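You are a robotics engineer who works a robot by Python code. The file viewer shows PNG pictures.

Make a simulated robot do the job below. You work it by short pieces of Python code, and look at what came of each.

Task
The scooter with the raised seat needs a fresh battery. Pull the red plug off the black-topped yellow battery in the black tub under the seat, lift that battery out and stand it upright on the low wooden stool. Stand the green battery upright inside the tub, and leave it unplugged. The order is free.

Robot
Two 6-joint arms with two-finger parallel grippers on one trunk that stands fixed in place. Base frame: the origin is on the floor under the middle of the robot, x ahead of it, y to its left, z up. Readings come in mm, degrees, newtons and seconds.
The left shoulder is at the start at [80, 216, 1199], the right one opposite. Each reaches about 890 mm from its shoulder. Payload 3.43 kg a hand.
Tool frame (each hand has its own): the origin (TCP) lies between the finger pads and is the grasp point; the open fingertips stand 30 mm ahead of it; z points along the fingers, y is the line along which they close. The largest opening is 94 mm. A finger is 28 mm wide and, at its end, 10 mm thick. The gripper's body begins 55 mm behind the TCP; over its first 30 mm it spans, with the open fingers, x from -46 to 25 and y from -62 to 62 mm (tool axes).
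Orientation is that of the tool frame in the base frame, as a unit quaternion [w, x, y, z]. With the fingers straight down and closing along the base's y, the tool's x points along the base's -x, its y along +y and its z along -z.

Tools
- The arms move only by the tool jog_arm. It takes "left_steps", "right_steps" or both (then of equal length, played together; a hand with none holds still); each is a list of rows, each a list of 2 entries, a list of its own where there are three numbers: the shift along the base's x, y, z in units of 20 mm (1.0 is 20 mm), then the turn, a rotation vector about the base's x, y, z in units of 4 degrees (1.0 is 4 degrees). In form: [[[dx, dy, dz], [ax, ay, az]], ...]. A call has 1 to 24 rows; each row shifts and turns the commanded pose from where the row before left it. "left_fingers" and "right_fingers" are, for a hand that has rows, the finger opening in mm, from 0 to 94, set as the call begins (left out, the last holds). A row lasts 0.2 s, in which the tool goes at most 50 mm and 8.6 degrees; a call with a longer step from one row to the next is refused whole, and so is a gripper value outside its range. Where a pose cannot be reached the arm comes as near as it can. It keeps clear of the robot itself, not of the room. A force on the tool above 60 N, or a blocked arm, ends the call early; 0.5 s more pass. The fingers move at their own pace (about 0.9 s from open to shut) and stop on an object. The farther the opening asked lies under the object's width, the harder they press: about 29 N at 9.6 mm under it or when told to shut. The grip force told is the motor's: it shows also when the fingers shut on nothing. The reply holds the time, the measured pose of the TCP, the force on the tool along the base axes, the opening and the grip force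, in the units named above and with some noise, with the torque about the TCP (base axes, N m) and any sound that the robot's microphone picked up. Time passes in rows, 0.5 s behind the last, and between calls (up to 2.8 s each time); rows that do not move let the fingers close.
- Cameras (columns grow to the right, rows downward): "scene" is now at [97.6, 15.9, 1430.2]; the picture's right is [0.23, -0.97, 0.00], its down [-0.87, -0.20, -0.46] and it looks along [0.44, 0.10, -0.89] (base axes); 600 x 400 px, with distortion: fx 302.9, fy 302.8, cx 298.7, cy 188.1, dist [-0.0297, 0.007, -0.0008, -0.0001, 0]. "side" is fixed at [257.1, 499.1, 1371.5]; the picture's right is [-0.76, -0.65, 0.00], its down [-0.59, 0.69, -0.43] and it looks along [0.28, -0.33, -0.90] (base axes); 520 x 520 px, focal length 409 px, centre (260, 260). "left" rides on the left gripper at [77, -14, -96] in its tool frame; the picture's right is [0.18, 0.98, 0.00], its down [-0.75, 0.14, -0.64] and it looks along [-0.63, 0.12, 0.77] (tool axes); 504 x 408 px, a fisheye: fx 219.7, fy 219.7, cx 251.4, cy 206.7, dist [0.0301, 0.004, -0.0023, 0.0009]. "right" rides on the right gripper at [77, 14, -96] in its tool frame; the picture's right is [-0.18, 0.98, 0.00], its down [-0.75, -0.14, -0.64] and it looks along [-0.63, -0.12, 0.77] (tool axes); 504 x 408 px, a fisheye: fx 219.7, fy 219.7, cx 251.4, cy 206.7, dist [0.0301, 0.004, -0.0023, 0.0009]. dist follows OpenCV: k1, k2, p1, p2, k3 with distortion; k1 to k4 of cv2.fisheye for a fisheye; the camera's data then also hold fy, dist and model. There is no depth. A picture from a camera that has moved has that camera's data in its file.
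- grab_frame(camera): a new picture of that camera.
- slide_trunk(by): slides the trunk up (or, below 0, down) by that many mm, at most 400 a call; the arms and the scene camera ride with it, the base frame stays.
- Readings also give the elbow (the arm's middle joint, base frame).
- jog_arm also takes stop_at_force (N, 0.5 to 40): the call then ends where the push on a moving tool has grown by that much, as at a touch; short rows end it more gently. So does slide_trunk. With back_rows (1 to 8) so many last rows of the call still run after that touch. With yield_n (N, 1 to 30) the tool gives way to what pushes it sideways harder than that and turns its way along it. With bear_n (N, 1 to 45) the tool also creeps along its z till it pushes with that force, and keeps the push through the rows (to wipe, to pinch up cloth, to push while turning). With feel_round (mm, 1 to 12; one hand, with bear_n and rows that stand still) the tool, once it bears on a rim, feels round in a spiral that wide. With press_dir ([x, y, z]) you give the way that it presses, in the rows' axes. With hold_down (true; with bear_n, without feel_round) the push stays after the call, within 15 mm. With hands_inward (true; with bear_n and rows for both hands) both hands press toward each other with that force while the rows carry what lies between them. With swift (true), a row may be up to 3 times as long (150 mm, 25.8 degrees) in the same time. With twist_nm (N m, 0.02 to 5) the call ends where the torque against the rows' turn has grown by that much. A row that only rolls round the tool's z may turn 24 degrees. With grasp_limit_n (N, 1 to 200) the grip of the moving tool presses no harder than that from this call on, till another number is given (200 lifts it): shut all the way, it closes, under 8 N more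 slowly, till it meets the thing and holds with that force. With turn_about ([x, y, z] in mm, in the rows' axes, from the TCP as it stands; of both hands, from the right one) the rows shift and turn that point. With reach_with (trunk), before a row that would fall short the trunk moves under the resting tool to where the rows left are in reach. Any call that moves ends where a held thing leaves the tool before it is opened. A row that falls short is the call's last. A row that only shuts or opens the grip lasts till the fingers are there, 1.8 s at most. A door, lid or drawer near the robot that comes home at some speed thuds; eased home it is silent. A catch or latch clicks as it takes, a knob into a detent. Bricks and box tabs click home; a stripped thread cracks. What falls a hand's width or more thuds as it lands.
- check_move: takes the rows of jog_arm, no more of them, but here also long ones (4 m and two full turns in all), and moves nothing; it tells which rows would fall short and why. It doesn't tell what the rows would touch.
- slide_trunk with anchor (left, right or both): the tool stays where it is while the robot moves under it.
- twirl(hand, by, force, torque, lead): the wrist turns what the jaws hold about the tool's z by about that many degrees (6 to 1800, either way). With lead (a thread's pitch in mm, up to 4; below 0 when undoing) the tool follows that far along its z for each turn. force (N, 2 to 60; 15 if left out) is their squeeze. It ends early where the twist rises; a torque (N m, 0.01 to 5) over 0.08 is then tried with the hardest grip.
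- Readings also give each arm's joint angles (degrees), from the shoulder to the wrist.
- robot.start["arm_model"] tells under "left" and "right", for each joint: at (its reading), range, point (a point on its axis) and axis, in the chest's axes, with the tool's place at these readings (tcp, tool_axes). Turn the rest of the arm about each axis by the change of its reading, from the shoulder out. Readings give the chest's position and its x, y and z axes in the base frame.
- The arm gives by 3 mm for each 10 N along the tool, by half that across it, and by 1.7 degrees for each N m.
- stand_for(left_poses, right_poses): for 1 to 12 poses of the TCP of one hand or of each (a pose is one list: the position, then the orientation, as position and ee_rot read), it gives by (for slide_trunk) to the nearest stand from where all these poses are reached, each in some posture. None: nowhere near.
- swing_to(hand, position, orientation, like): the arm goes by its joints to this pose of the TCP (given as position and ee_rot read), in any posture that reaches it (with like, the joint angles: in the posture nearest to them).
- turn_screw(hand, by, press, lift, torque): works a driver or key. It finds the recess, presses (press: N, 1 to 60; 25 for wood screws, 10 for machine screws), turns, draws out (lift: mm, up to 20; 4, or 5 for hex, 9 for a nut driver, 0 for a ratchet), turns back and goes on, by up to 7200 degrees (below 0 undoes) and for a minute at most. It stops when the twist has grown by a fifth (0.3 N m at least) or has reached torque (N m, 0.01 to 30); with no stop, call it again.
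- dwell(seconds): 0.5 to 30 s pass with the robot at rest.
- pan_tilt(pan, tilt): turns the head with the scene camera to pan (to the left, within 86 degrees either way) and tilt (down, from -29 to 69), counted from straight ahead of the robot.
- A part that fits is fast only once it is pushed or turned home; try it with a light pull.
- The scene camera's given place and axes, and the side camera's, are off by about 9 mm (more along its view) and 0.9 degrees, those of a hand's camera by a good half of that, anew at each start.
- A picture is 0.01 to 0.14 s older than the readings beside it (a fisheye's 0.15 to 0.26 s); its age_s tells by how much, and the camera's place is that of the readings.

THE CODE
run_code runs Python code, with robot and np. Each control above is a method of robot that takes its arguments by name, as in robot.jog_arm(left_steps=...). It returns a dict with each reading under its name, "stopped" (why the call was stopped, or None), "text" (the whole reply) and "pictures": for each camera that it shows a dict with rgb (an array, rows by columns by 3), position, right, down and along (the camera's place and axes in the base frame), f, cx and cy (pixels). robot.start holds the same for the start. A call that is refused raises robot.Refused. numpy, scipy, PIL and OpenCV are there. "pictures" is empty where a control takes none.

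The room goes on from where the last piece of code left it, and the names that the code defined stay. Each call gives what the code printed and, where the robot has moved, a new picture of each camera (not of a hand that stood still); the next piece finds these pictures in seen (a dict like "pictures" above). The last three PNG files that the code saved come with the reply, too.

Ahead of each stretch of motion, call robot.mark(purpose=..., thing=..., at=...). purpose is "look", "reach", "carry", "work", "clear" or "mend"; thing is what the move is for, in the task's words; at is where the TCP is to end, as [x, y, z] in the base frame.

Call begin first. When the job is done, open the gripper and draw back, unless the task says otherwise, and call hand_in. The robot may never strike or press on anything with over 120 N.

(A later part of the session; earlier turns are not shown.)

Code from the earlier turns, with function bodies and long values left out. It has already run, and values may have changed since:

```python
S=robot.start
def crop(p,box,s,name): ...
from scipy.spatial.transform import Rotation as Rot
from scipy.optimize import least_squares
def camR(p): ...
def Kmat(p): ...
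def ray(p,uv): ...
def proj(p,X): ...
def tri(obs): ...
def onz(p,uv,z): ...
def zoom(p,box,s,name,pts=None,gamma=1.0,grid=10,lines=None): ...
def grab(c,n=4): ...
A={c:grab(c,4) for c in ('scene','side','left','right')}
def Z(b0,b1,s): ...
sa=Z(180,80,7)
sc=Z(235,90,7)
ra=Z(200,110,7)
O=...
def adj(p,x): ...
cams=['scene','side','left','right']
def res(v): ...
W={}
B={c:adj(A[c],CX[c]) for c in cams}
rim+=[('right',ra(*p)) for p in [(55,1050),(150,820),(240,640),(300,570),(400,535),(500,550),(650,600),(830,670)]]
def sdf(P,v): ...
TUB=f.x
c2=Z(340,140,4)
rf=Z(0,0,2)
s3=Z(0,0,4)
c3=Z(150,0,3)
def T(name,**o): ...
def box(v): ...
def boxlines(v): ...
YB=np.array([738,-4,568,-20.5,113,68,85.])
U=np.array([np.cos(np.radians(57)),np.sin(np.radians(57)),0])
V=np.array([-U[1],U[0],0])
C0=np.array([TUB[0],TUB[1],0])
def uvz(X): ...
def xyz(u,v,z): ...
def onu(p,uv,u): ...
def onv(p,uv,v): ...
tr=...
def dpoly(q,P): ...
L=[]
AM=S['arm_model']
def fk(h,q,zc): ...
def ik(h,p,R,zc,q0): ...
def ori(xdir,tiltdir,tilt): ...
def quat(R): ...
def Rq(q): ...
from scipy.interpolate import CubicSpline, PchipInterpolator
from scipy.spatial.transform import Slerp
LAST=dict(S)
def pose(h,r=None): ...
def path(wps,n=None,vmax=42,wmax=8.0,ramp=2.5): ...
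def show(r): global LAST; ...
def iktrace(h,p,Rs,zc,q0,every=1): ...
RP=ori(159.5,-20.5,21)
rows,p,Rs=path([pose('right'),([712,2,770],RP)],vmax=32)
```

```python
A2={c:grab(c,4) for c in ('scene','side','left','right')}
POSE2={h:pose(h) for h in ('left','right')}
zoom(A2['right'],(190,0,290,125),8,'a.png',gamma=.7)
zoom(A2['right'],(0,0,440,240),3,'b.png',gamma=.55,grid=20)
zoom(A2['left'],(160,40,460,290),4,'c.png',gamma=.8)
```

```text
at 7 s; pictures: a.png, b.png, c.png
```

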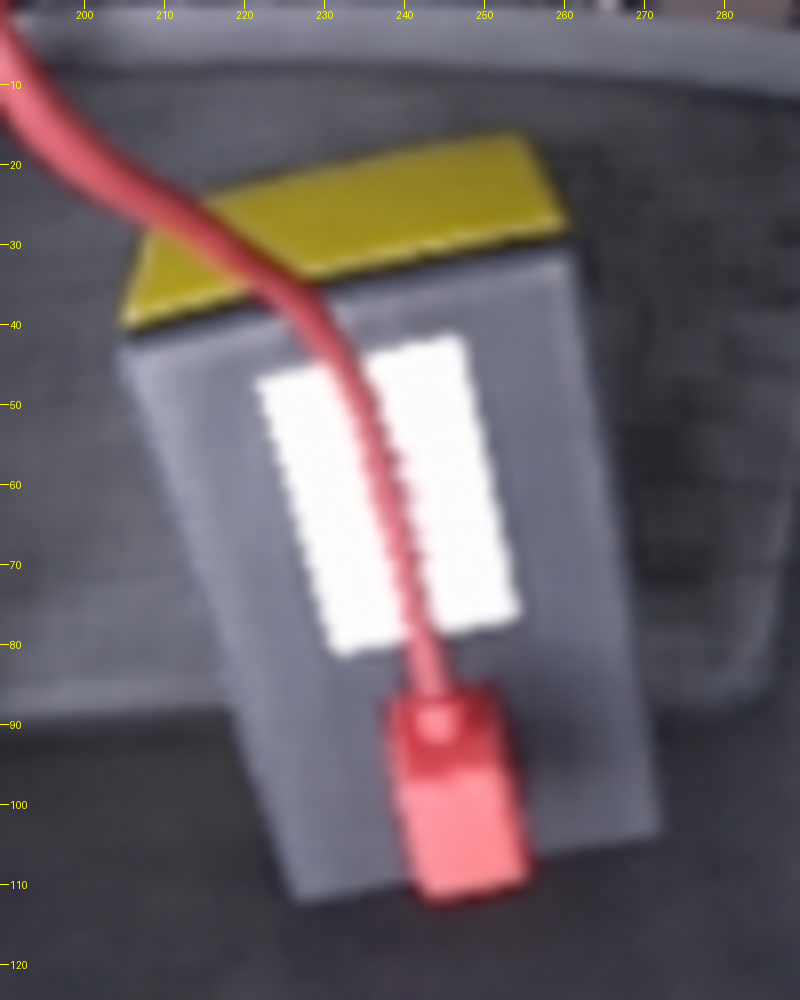

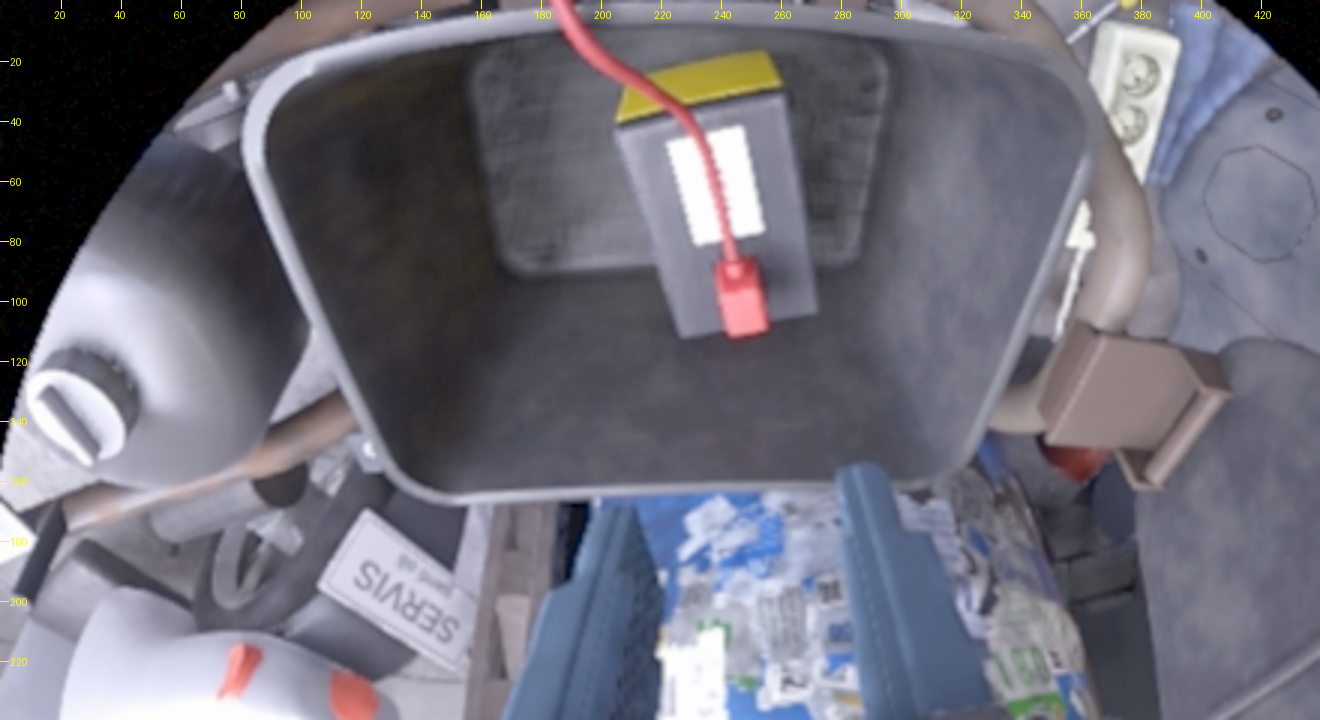

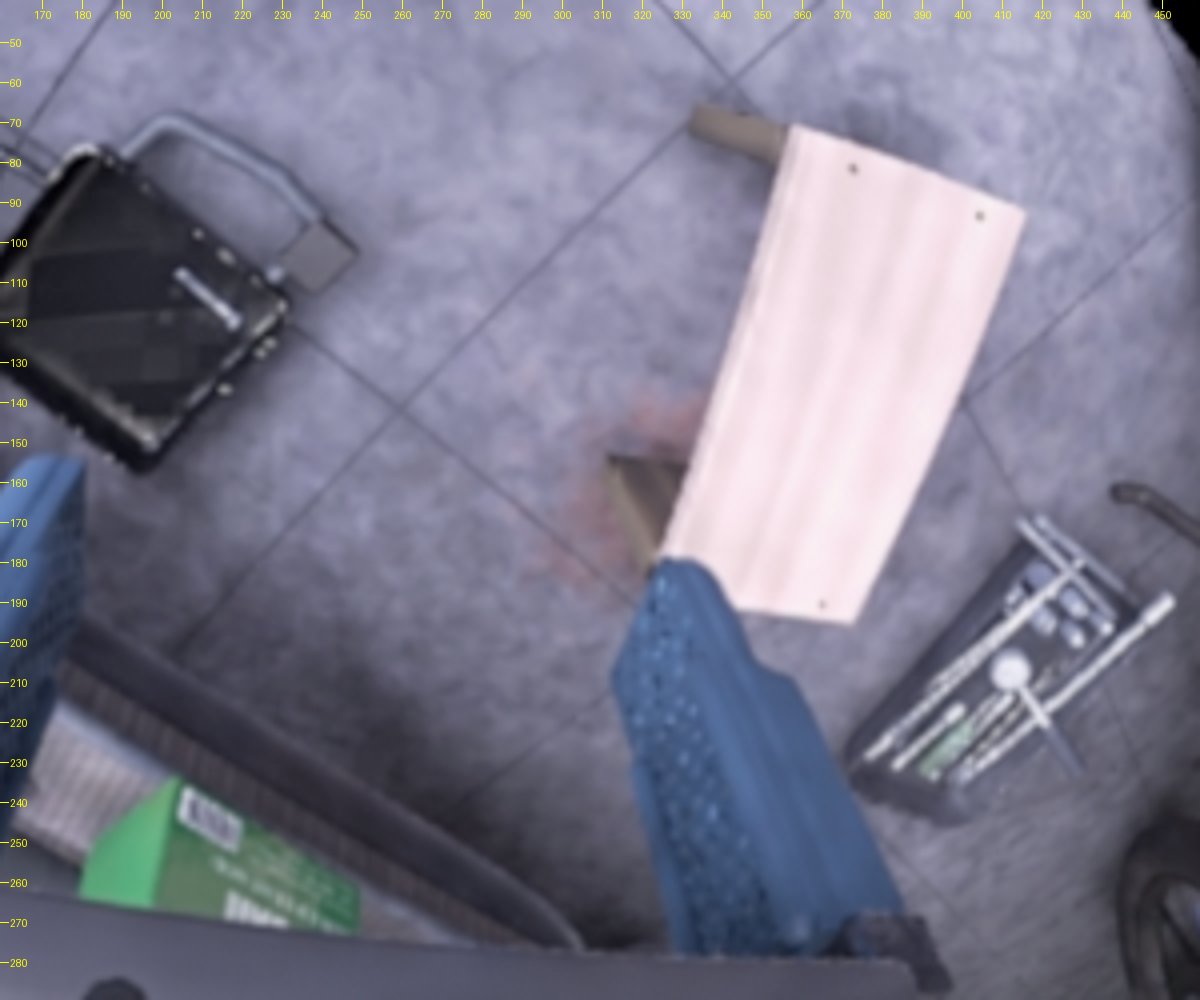

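```python
VIEWS={c:(c,A[c]) for c in cams}
VIEWS.update({'right2':('right',A2['right']),'left2':('left',A2['left'])})
r2a=Z(190,0,8);r2b=Z(0,0,3);l2=Z(160,40,4)
def add(k,v,uv): O.setdefault(k,{})[v]=uv
for k,p in dict(yl_nr=(254,379),yl_nl=(463,333),yl_fl=(522,618),yl_fr=(333,659),y_fr=(296,905),y_nr=(117,352),plugtop=(468,838)).items(): add(k,'right2',r2a(*p))
add('y_fl','right2',r2a(663,830));add('y_fl','side',sa(304,398));add('y_fl','scene',sc(758,265))
add('brk2','right2',r2b(370,451));add('brk2','side',sa(892,113));add('brk2','scene',c2(280,74));add('brk2','right',rf(373,486))
for k,p in dict(n2=(853,169),n3=(980,215),n4=(822,604),s3=(1027,211),s4=(854,625),mirror=(1010,669),f1=(403,408),gb3=(176,777)).items(): add(k,'left2',l2(*p))
def adjc(p,x):
    q=dict(p);R=camR(p);q['position']=np.array(p['position'])+R.T@x[:3];q['right'],q['down'],q['along']=Rot.from_rotvec(np.radians(x[3:6])).as_matrix()@R;return q
def bundle(verbose=True):
    global MX,B
    keys=[k for k in O if len(O[k])>1];vs=list(VIEWS);hv=[v for v in vs if VIEWS[v][0] in('left','right')]
    X0=np.array([tri([(VIEWS[c][1],uv) for c,uv in O[k].items()])[0] for k in keys]);n0=24+6*len(hv)
    def cs(v):
        return {c:adjc(VIEWS[c][1],v[6*cams.index(VIEWS[c][0]):][:6]+(v[24+6*hv.index(c):][:6] if c in hv else 0)) for c in vs}
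    idx={c:[i for i,k in enumerate(keys) if c in O[k]] for c in vs};uvs={c:np.array([O[keys[i]][c] for i in idx[c]]) for c in vs}
    def res(v):
        C=cs(v);X=v[n0:].reshape(-1,3);r=[((proj(C[c],X[idx[c]])-uvs[c])/.45).ravel() for c in vs if idx[c]]
        r.append([X[keys.index(k)][2] for k in('f1','f2')])
        for i in range(4):
            s=1 if i<2 else .55; r+=[v[6*i:6*i+3]/(6*s),v[6*i+3:6*i+6]/(.55*s)]
        r.append((v[24:n0].reshape(-1,6)/[.6,.6,.6,.08,.08,.08]).ravel())
        return np.concatenate(r)
    sol=least_squares(res,np.r_[np.zeros(n0),X0.ravel()],loss='soft_l1',f_scale=1.5)
    MX={c:sol.x[6*i:6*i+6] for i,c in enumerate(cams)};B=cs(sol.x)
    for c in MX: print(c,MX[c].round(2))
    for k in keys:
        X,r=tri([(B[c],uv) for c,uv in O[k].items()]);W[k]=X
        if verbose: print(k,X.round(1),np.abs(r).max())
bundle()
```

```text
scene [ 8.29 -2.81 -4.95  0.55 -0.34  0.51]
side [-0.82  1.44  4.43 -0.05 -0.33  0.11]
left [-0.62 -2.63 -0.81  0.02  0.3  -0.14]
right [ 1.94  1.7  -5.37  0.25 -0.31 -0.48]
plugtop [766.4 -18.  590.5] 0.5
yl_fl [745.6   6.4 570.2] 0.3
yl_fr [734.5 -23.  571.4] 0.4
yl_nr [687.5  -5.9 567.8] 0.8
yl_nl [698.1  23.8 568.5] 0.5
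y_fr [776.4 -58.7 567. ] 0.4
y_nr [672.5 -19.6 567.1] 0.5
brk [ 524.1 -104.5  577.5] 0.1
switch [982.9 238.5 342.2] 0.3
boltA [638.3 149.6 292.8] 0.4
boltB [801.1 401.  298.1] 0.1
gl1 [686.8 252.1 391. ] 0.4
gl2 [655.6 209.4 391.3] 0.5
gl3 [632.  228.4 388.2] 0.5
gl4 [662.4 270.6 389.1] 0.3
gb3 [610.6 230.  308.5] 0.7
gb4 [672.6 322.9 307.5] 0.2
conn [568.2 -24.8 497.5] 0.4
s3 [302.5 597.4 157. ] 0.2
s4 [569.4 615.  158.9] 0.4
n1 [566.1 506.3 154.9] 0.1
n2 [321.7 491.5 155.4] 0.1
n3 [316.1 571.6 153.9] 0.3
n4 [561.5 587.  154.8] 0.2
mirror [659.7 935.5  28.5] 0.2
f1 [561.3 331.1  -9.2] 1.0
f2 [708.5 587.    5.7] 0.7
y_fl [797.4   6.3 569.1] 0.2
brk2 [ 715.8 -232.4  582.2] 0.6
at 7 s; pictures: none, as the robot has not moved
```

```python
def fitbox(obs,v0,fix=None):
    f=least_squares(lambda v:np.concatenate([proj(B[c],box(v)(*k))[0]-uv for c,uv,k in obs]+[[(v[i]-x)*w for i,(x,w) in (fix or {}).items()]]),v0); print(f.x.round(1),np.abs(f.fun).max().round(1)); return f.x
yobs=[('right2',r2a(296,905),(1,-1,0)),('right2',r2a(663,830),(1,1,0)),('right2',r2a(117,352),(-1,-1,0)),('right2',r2a(573,252),(-1,1,0)),('right2',r2a(524,133),(-1,1,1)),
('side',sa(304,398),(1,1,0)),('side',sa(465,328),(1,-1,0)),('side',sa(612,540),(-1,-1,0)),('right',ra(541,955),(1,-1,0)),('right',ra(652,668),(-1,-1,0)),('right',ra(515,770),(1,-1,1)),('scene',sc(758,265),(1,1,0))]
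YB=fitbox(yobs,YB)
pobs=[('right2',r2a(420,905),(1,-1,0)),('right2',r2a(535,883),(1,1,0)),('right2',r2a(398,785),(-1,-1,0)),('right2',r2a(517,765),(-1,1,0)),('right2',r2a(388,700),(-1,-1,1)),('right2',r2a(497,685),(-1,1,1)),
('side',sa(375,340),(1,1,0)),('side',sa(422,325),(1,-1,0)),('side',sa(452,378),(-1,-1,0)),('side',sa(405,442),(-1,1,1)),('right',ra(652,1003),(1,-1,0)),('right',ra(728,993),(1,1,0))]
PB=fitbox(pobs,[766,-18,591,-20,24,17,22])
rimi=[('right2',r2b(*p)) for p in [(265,140),(290,95),(370,55),(500,28),(700,25),(900,40),(1030,70),(1085,130),(1075,200),(1020,320),(975,440),(930,475),(700,484),(450,492),(400,470),(350,380),(300,270)]]
rimo=[('right2',r2b(*p)) for p in [(243,140),(270,78),(370,32),(500,8),(900,18),(1095,190),(985,445),(700,492),(450,503),(338,380),(283,270)]]
rim2=[(c,uv,0) for c,uv in rim]+[(c,uv,-1) for c,uv in rimi]+[(c,uv,1) for c,uv in rimo]
f=least_squares(lambda v:[sdf(onz(B[c],uv,v[2]),v)-s*v[7] for c,uv,s in rim2],np.r_[TUB,3],loss='soft_l1');print(f.x.round(1),f.fun.round(0));TUB2=f.x
fl=[r2b(*p) for p in [(470,90),(480,180),(497,250),(525,275),(640,270),(830,262),(858,245),(875,150),(887,80),(872,38),(490,45)]]
zf=YB[2]-YB[6]
print([uvz(onz(B['right2'],uv,zf))[:2].round().tolist() for uv in fl])
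print('battery',[uvz(box(YB)(i,j,1)).round().tolist() for i in(1,-1) for j in (1,-1)])
zoom(B['right2'],(190,0,290,125),8,'a.png',gamma=.7,lines=boxlines(YB)+boxlines(PB))
zoom(B['side'],(215,115,280,175),14,'b.png',gamma=.7,lines=boxlines(YB)+boxlines(PB))
```

```text
[735.7  -7.1 567.4 -20.3 110.7  68.1  80. ] 0.7
[762.8 -16.  595.2 -21.3  23.5  19.2  26.4] 2.2
[720.5 -22.5 635.5  56.1 135.7 101.   34.4   3.7] [-1.  0.  1. -0. -4. -2. -1.  0. -1. -0. -0. -0.  1.  1. -1. -2.  1. -1. -6. -4. -5.  1. -4. -5.  6.  6. -0.  2.  1.  0.  0. -1.  0. -1. -1. -1.  2.  3. -0.
 -0. -2. -0.  2. -1.  2.  1.  2. -1.  0.  1.  1.  0.  0.  1.  1. -1.  1.  1. -0.  0. -1.  1.]
[[-104.0, 48.0], [-108.0, -4.0], [-107.0, -49.0], [-94.0, -68.0], [-26.0, -71.0], [86.0, -67.0], [101.0, -54.0], [102.0, 7.0], [102.0, 47.0], [91.0, 69.0], [-90.0, 70.0]]
battery [[65.0, -51.0, 487.0], [-1.0, -66.0, 487.0], [41.0, 57.0, 487.0], [-25.0, 43.0, 487.0]]
at 7 s; pictures: a.png, b.png
```

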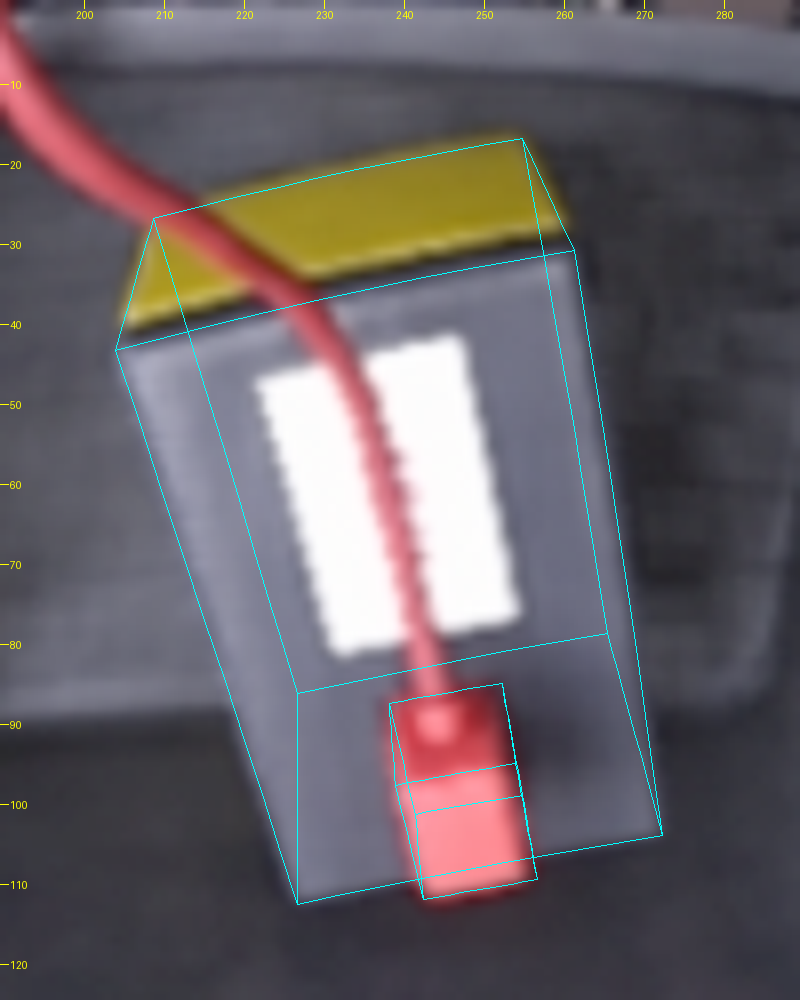

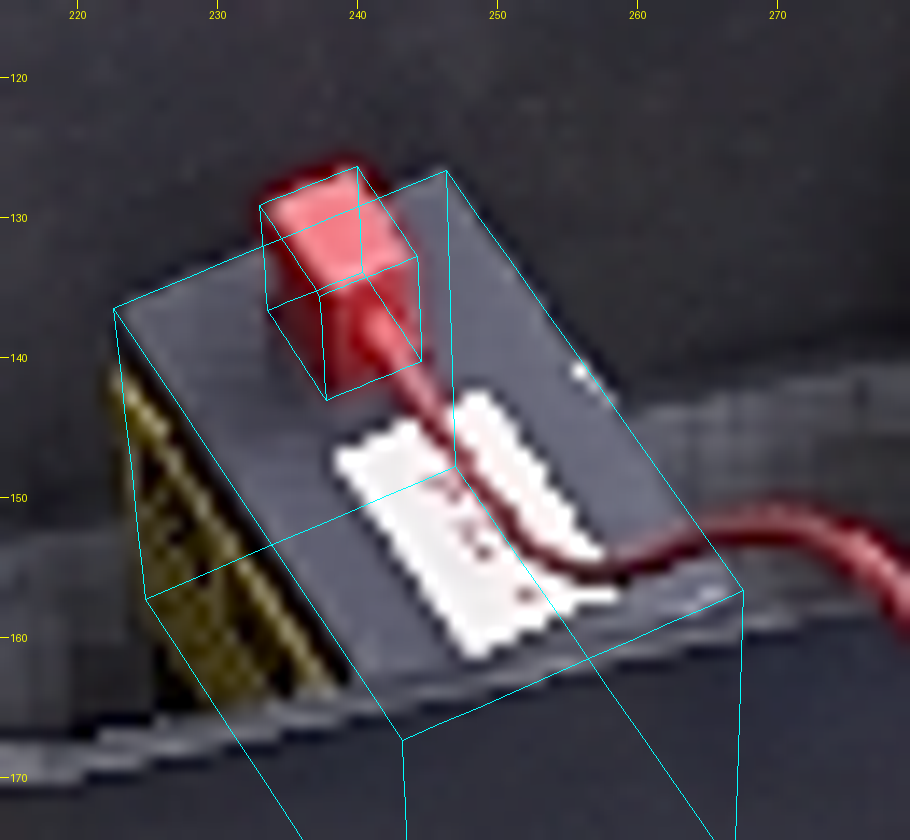

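```python
CMD={'right':(np.array([712,2,770.]),RP),'left':pose('left')}
RP=ori(159.5,-20.5,21)
GP=np.array([755.8,-13.6,604])
rows,p,Rs=path([pose('right'),(GP-RP[:,2]*42,RP)],vmax=26)
print(p.round(),robot.check_move(right_steps=rows)['text'])
show(robot.jog_arm(right_steps=rows))
R3=grab('right',4);POSE3=pose('right')
q=adjc(R3,MX['right'])
pp,RR=pose('right')
zoom(q,(170,50,330,250),5,'a.png',gamma=.7,lines=boxlines(YB)+boxlines(PB)+[[pp+RR@[0,s*22,30],pp+RR@[0,s*22,-20]] for s in(1,-1)]+[[pp+RR@[-14,s*22,30],pp+RR@[14,s*22,30]] for s in(1,-1)])
zoom(grab('side',3),(180,40,340,200),6,'b.png',gamma=.6)
```

```text
[[710.   2. 773.]
 [712.   1. 766.]
 [716.  -0. 747.]
 [723.  -2. 721.]
 [729.  -4. 695.]
 [735.  -6. 669.]
 [740.  -8. 651.]
 [742.  -8. 643.]] every row is in reach
time_s: 8.5
left_position: [406.2, 280.1, 463.3]
left_ee_rot: [0.0, 0.001, 1.0, -0.001]
left_force: [0.3, 0.1, -0.4]
left_torque: [-0.04, -0.01, 0.02]
left_opening: 94.3
left_grasp_force: 0.2
left_joint angles: [11.0, -1.8, 0.0, 114.5, 0.0, -112.7, -11.0]
left_elbow: [108.4, 218.9, 579.8]
right_position: [743.6, -7.6, 643.6]
right_ee_rot: [0.18, 0.174, 0.968, -0.035]
right_force: [1.0, -0.1, -0.2]
right_torque: [0.01, -0.01, 0.01]
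right_opening: 44.2
right_grasp_force: 0.1
right_joint angles: [-21.5, 57.1, 0.0, 49.8, -14.2, -91.1, 39.7]
right_elbow: [379.8, -97.0, 778.3]
right joints allow a turn about the tool's z of: [130.0, -210.0]
trunk travel left (down, up): [-273.0, 567.0]
chest position: [0.5, -0.8, 942.4]
chest axes: [[1.0, 0.0, -0.0003], [0.0, 1.0, -0.0001], [0.0003, 0.0001, 1.0]]
head pan, tilt: [13.2, 62.8]
at 8 s; pictures: scene, right, side, a.png, b.png
```

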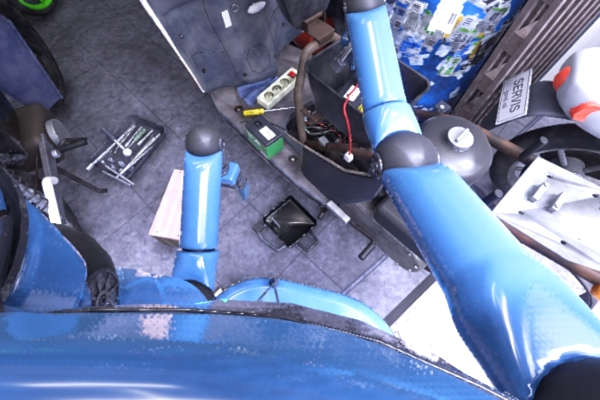

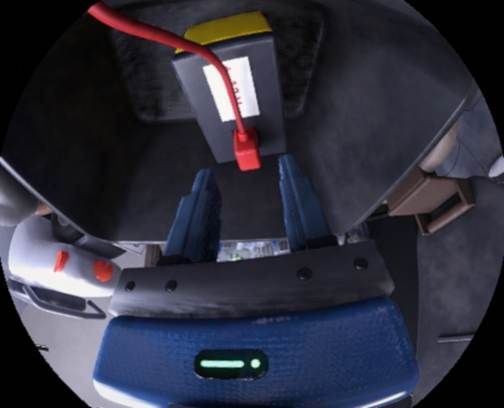

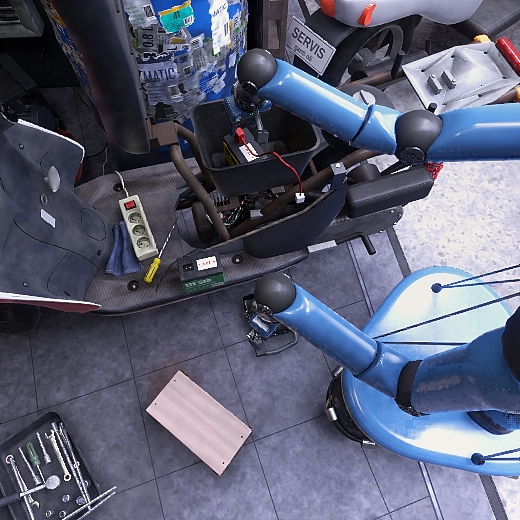

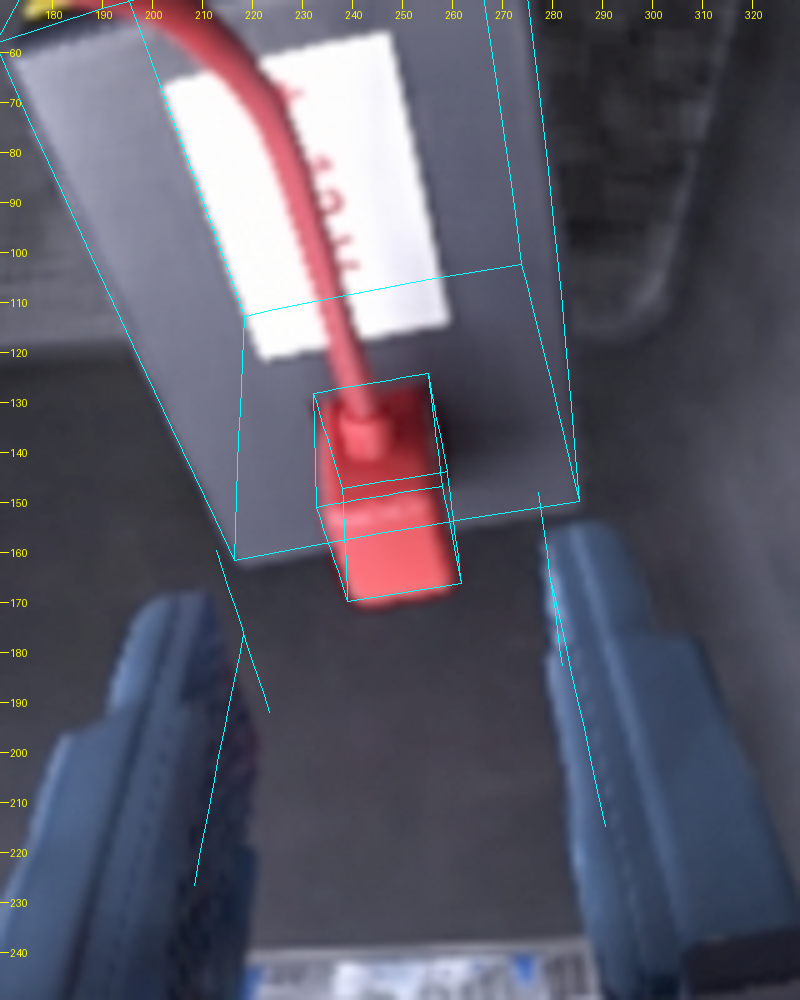

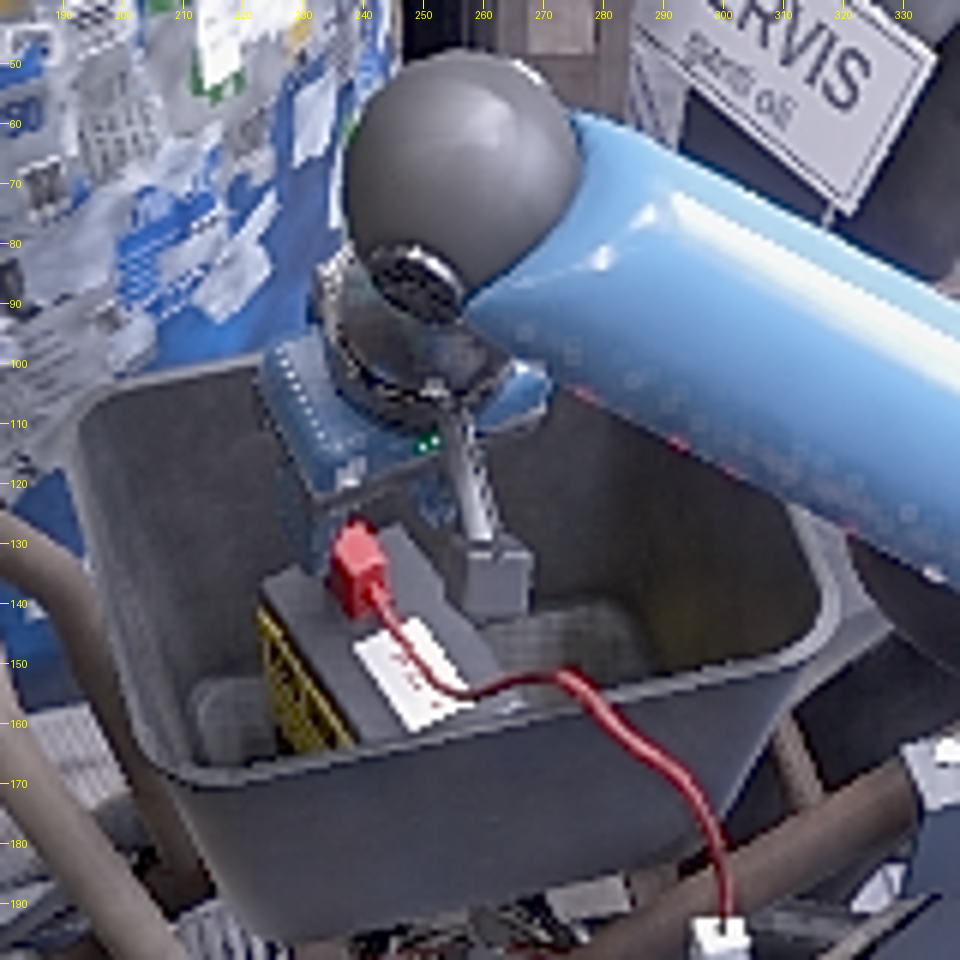

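```python
CMD['right']=(pose('right')[0],pose('right')[1])
rows,p,Rs=path([pose('right'),(GP+[-0.8,0,0],RP)],vmax=14,ramp=1.5)
r=robot.jog_arm(right_steps=rows,stop_at_force=8); print(r['stopped'],r['right_position'],r['right_force']); LAST=r
if r['stopped'] is None:
    show(robot.jog_arm(right_steps=[[[0,0,0],[0,0,0]]],right_fingers=0))
q=adjc(grab('right',2),MX['right'])
zoom(q,(130,40,370,280),4,'a.png',gamma=.7,lines=boxlines(YB))
```

```text
None [753.0, -12.9, 603.5] [0.1, 0.5, -1.1]
time_s: 11.5
left_position: [405.9, 279.4, 462.1]
left_ee_rot: [0.0, 0.001, 1.0, -0.001]
left_force: [-0.8, -0.2, 0.5]
left_mean force: [-0.1, 0.19, 0.04]
left_torque: [0.0, 0.03, 0.0]
left_opening: 94.3
left_grasp_force: 0.0
left_joint angles: [11.0, -1.8, 0.0, 114.5, 0.0, -112.7, -11.0]
left_elbow: [106.3, 220.7, 581.4]
right_position: [753.3, -12.6, 602.7]
right_ee_rot: [0.176, 0.174, 0.968, -0.032]
right_force: [0.5, 1.1, 0.3]
right_mean force: [0.49, 0.6, -0.06]
right_torque: [0.0, 0.0, -0.01]
right_opening: 17.1
right_grasp_force: 29.1
right_joint angles: [-20.7, 57.9, 0.0, 41.2, -13.5, -83.2, 40.8]
right_elbow: [384.4, -99.5, 781.8]
right joints allow a turn about the tool's z of: [130.0, -210.0]
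trunk travel left (down, up): [-273.0, 567.0]
chest position: [0.6, -0.7, 942.4]
chest axes: [[1.0, 0.0002, -0.0005], [-0.0002, 1.0, -0.0002], [0.0005, 0.0002, 1.0]]
head pan, tilt: [13.2, 62.8]
at 12 s; pictures: scene, right, side, a.png
```

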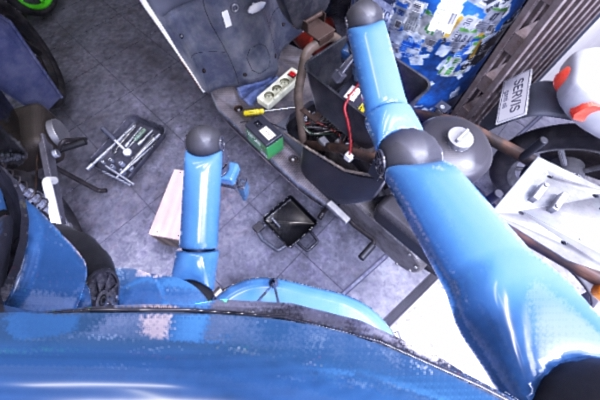

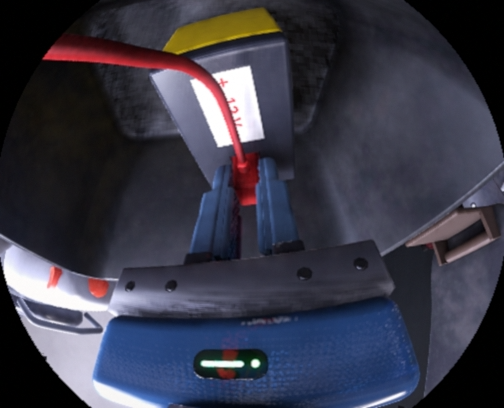

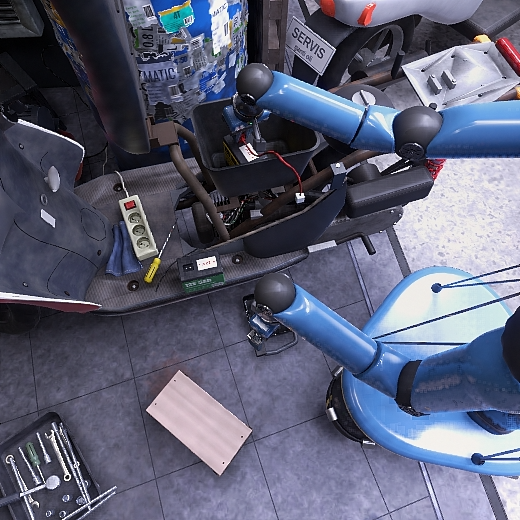

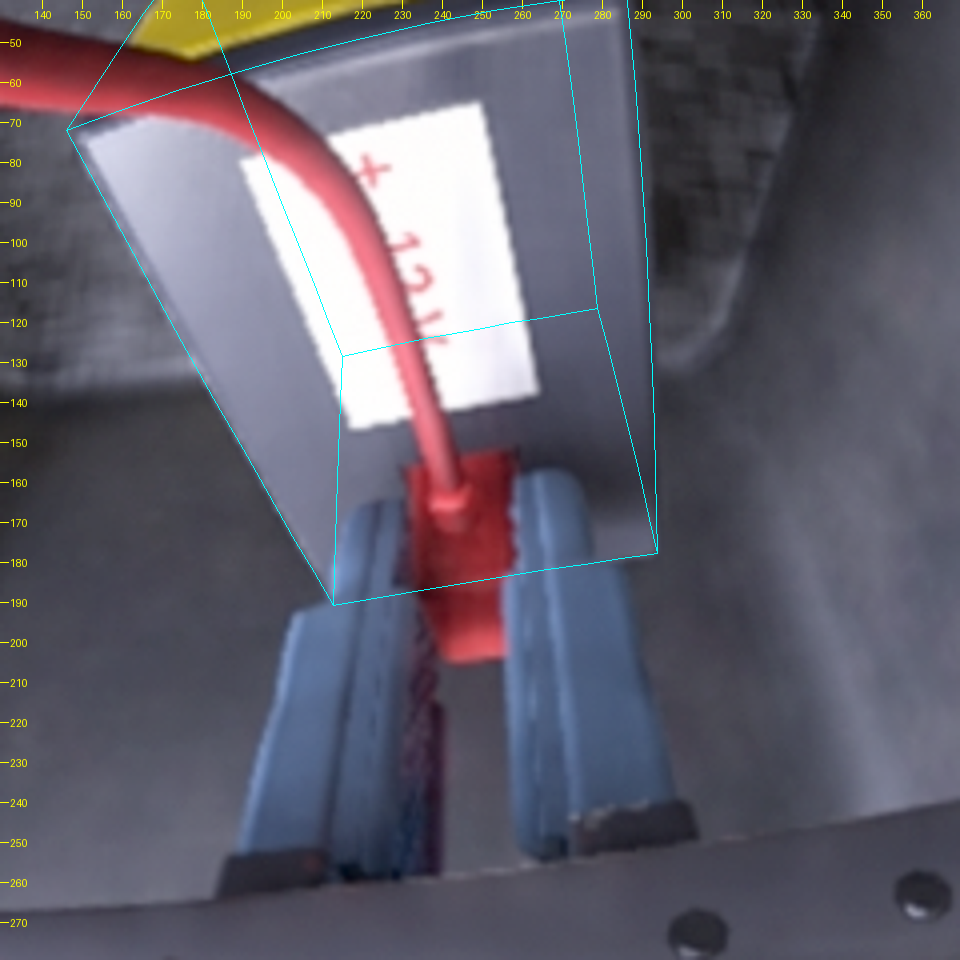

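```python
robot.mark(purpose='work',thing='red plug',at=[753,-13,628])
show(robot.jog_arm(right_steps=[[[0,0,d/20],[0,0,0]] for d in (2,3,3,4,4,4,4)],stop_at_force=25))
q=adjc(grab('right',2),MX['right'])
zoom(q,(130,20,370,260),4,'a.png',gamma=.7,lines=boxlines(YB))
```

```text
time_s: 13.3
left_position: [405.9, 279.2, 462.1]
left_ee_rot: [0.0, 0.001, 1.0, -0.001]
left_force: [-0.3, 0.0, -0.5]
left_torque: [-0.02, -0.01, -0.03]
left_opening: 94.3
left_grasp_force: 0.1
left_joint angles: [11.0, -1.8, 0.0, 114.5, 0.0, -112.7, -11.0]
left_elbow: [106.3, 220.7, 581.4]
right_position: [753.1, -14.2, 627.8]
right_ee_rot: [0.177, 0.175, 0.968, -0.032]
right_force: [0.2, 0.5, 0.4]
right_torque: [0.01, 0.01, -0.01]
right_opening: 16.9
right_grasp_force: 28.8
right_joint angles: [-20.6, 58.3, 0.0, 44.5, -13.5, -87.0, 39.9]
right_elbow: [389.0, -99.2, 784.0]
right joints allow a turn about the tool's z of: [130.0, -210.0]
trunk travel left (down, up): [-273.0, 567.0]
chest position: [0.5, -0.8, 942.4]
chest axes: [[1.0, 0.0, -0.0003], [0.0, 1.0, -0.0001], [0.0003, 0.0001, 1.0]]
head pan, tilt: [13.2, 62.8]
heard: pop
at 13 s; pictures: scene, right, side, a.png
```

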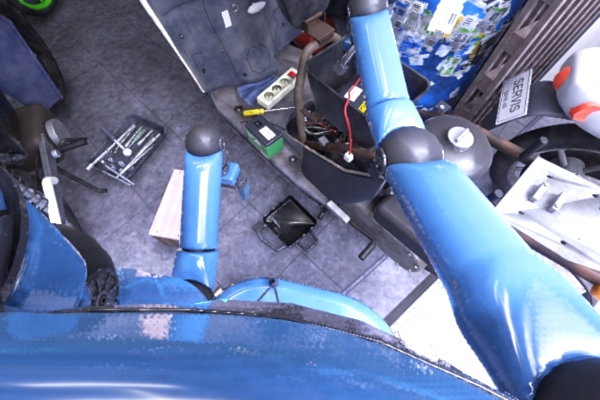

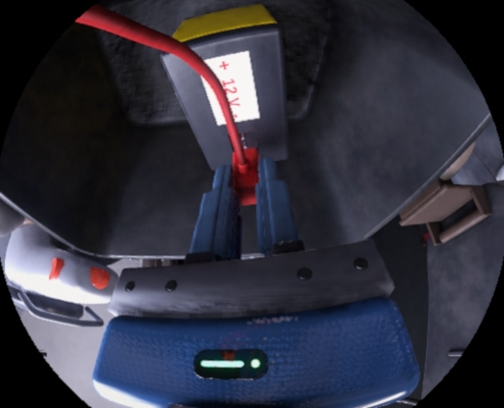

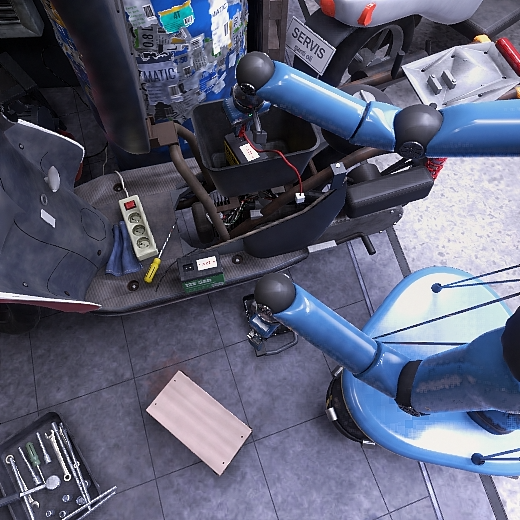

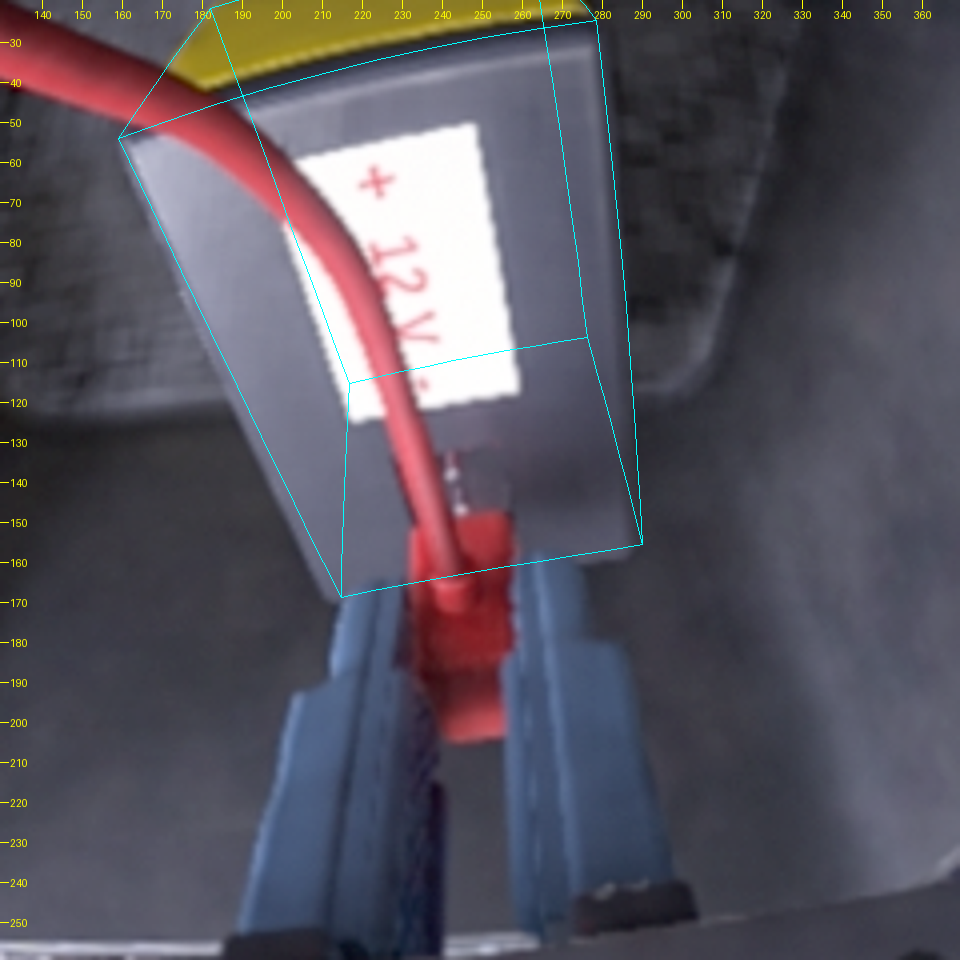

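```python
wp=[pose('right'),(xyz(33,-2,692),ori(168,-8,20)),(xyz(58,90,697),ori(205,22,18)),(xyz(48,190,640),ori(250,28,15)),(xyz(-5,250,530),ori(295,0,15)),(xyz(-60,262,400),ori(320,-25,22))]
rows,p,Rs=path(wp[:5],vmax=34,wmax=7.5)
print(len(rows))
qs=iktrace('right',p,Rs,942.4,LAST['right_joint angles'],2)
print(robot.check_move(right_steps=rows)['text'])
def segd(a,b,c,d):
    s=np.linspace(0,1,25)[:,None];P=a+s*(b-a);Q=c+s*(d-c);return np.linalg.norm(P[:,None]-Q[None],axis=2).min()
def caps(h,q,zc):
    P,R=fk(h,q,zc);t=P[-1]
    return [(P[1],P[3],58),(P[3],P[5],48),(P[5],t-R[:,2]*60,45),(t+R@[-10,-35,-75],t+R@[-10,35,-75],42),(t+R@[0,0,-130],t+R@[88,0,-105],20),(t+R@[0,-47,-50],t+R@[0,-47,20],20),(t+R@[0,47,-50],t+R@[0,47,20],20)]
def gap(ql,qr,zc=942.4): return min(segd(a,b,c,d)-r1-r2 for a,b,r1 in caps('left',ql,zc) for c,d,r2 in caps('right',qr,zc))
print([round(gap(LAST['left_joint angles'],q)) for q in qs])
print([round(np.linalg.norm(x-[0,0,20]-W['conn'])) for x in p])
q,e=ik('right',*wp[5],942.4,qs[-1]);print(q.round(),e,gap(LAST['left_joint angles'],q))
```

```text
20
0 [753. -14. 628.] [ 23. -22. 628.] [-21.  59.   0.  44. -13. -87.  40.] 0.0 elbow [ 387. -100.  785.]
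2 [748.  -5. 672.] [ 28. -13. 672.] [-21.  59.   0.  51. -11. -93.  34.] 0.0 elbow [388. -98. 789.]
4 [730.  21. 694.] [ 40.  16. 694.] [-22.  58.   0.  58.  -8. -98.  23.] 0.0 elbow [382. -92. 781.]
6 [701.  55. 697.] [ 53.  59. 697.] [ -25.   55.    0.   64.   -4. -101.   10.] 0.0 elbow [369. -82. 766.]
8 [670.  81. 696.] [ 59.  99. 696.] [ -27.   53.    0.   70.   -1. -105.   -2.] 0.0 elbow [356. -74. 752.]
10 [638. 103. 682.] [ 60. 138. 682.] [ -30.   49.    0.   74.   -1. -107.  -15.] 0.0 elbow [338. -66. 734.]
12 [606. 119. 656.] [ 55. 174. 656.] [ -33.   45.    0.   78.   -2. -107.  -29.] 0.0 elbow [316. -62. 712.]
14 [576. 122. 628.] [ 41. 200. 628.] [ -35.   40.    0.   82.   -3. -108.  -43.] 0.0 elbow [294. -65. 689.]
16 [548. 121. 594.] [ 25. 223. 594.] [ -38.   35.    0.   85.   -6. -107.  -57.] 0.0 elbow [268. -71. 666.]
18 [522. 115. 553.] [  6. 242. 553.] [ -40.   29.    0.   87.   -9. -104.  -70.] 0.0 elbow [240. -82. 644.]
20 [509. 110. 530.] [ -5. 250. 530.] [ -41.   26.    0.   88.  -10. -102.  -77.] 0.0 elbow [225. -90. 633.]
every row is in reach
[277, 277, 279, 277, 271, 264, 256, 237, 217, 195, 172, 149, 129, 114, 102, 93, 88, 88, 77, 72, 70]
[215, 222, 237, 247, 244, 240, 237, 234, 232, 227, 220, 212, 203, 194, 184, 174, 166, 158, 152, 149, 148]
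[-45.  15.   0.  79. -21. -87. -95.] 2.7553126116829143e-13 60.94022250508169
at 13 s; pictures: scene, side
```

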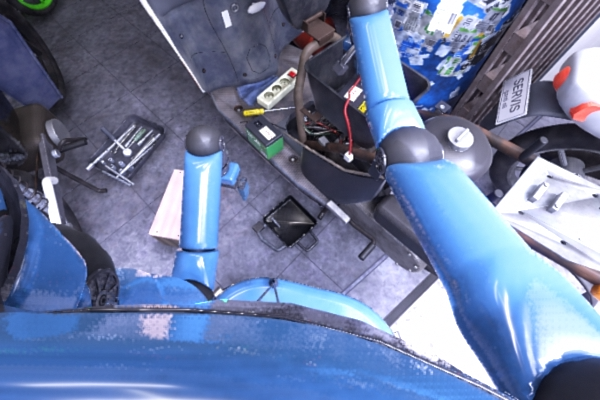

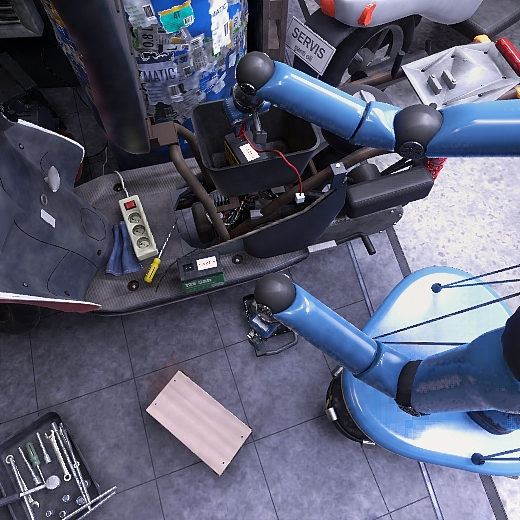

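```python
wp[4]=(xyz(-8,260,525),ori(295,0,15))
rows,p,Rs=path(wp[:5],vmax=34,wmax=7.5)
robot.mark(purpose='carry',thing='red plug',at=list(wp[5][0].round()))
show(robot.jog_arm(right_steps=rows))
SD=adjc(grab('side',3),MX['side']);SC=adjc(grab('scene',3),MX['scene']);RR_=adjc(grab('right',3),MX['right'])
zoom(SD,(170,80,400,320),4,'a.png',gamma=.6)
zoom(SC,(230,20,430,260),4,'b.png',gamma=.7)
```

```text
time_s: 17.7
left_position: [405.9, 279.2, 462.2]
left_ee_rot: [0.0, 0.001, 1.0, -0.001]
left_force: [-0.3, 0.5, 0.4]
left_torque: [0.0, -0.01, -0.03]
left_opening: 94.3
left_grasp_force: 0.0
left_joint angles: [11.0, -1.8, 0.0, 114.5, 0.0, -112.7, -11.0]
left_elbow: [105.9, 218.3, 579.9]
right_position: [498.0, 113.1, 525.4]
right_ee_rot: [-0.071, 0.836, -0.534, 0.108]
right_force: [0.3, 0.5, -0.4]
right_torque: [0.01, 0.01, -0.01]
right_opening: 16.8
right_grasp_force: 29.0
right_joint angles: [-41.9, 24.7, 0.0, 89.1, -9.9, -102.2, -76.0]
right_elbow: [220.1, -92.2, 631.9]
right joints allow a turn about the tool's z of: [240.0, -90.0]
trunk travel left (down, up): [-273.0, 567.0]
chest position: [0.4, -0.8, 942.4]
chest axes: [[1.0, 0.0, -0.0002], [0.0, 1.0, -0.0001], [0.0002, 0.0001, 1.0]]
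head pan, tilt: [13.2, 62.8]
at 18 s; pictures: scene, right, side, a.png, b.png
```

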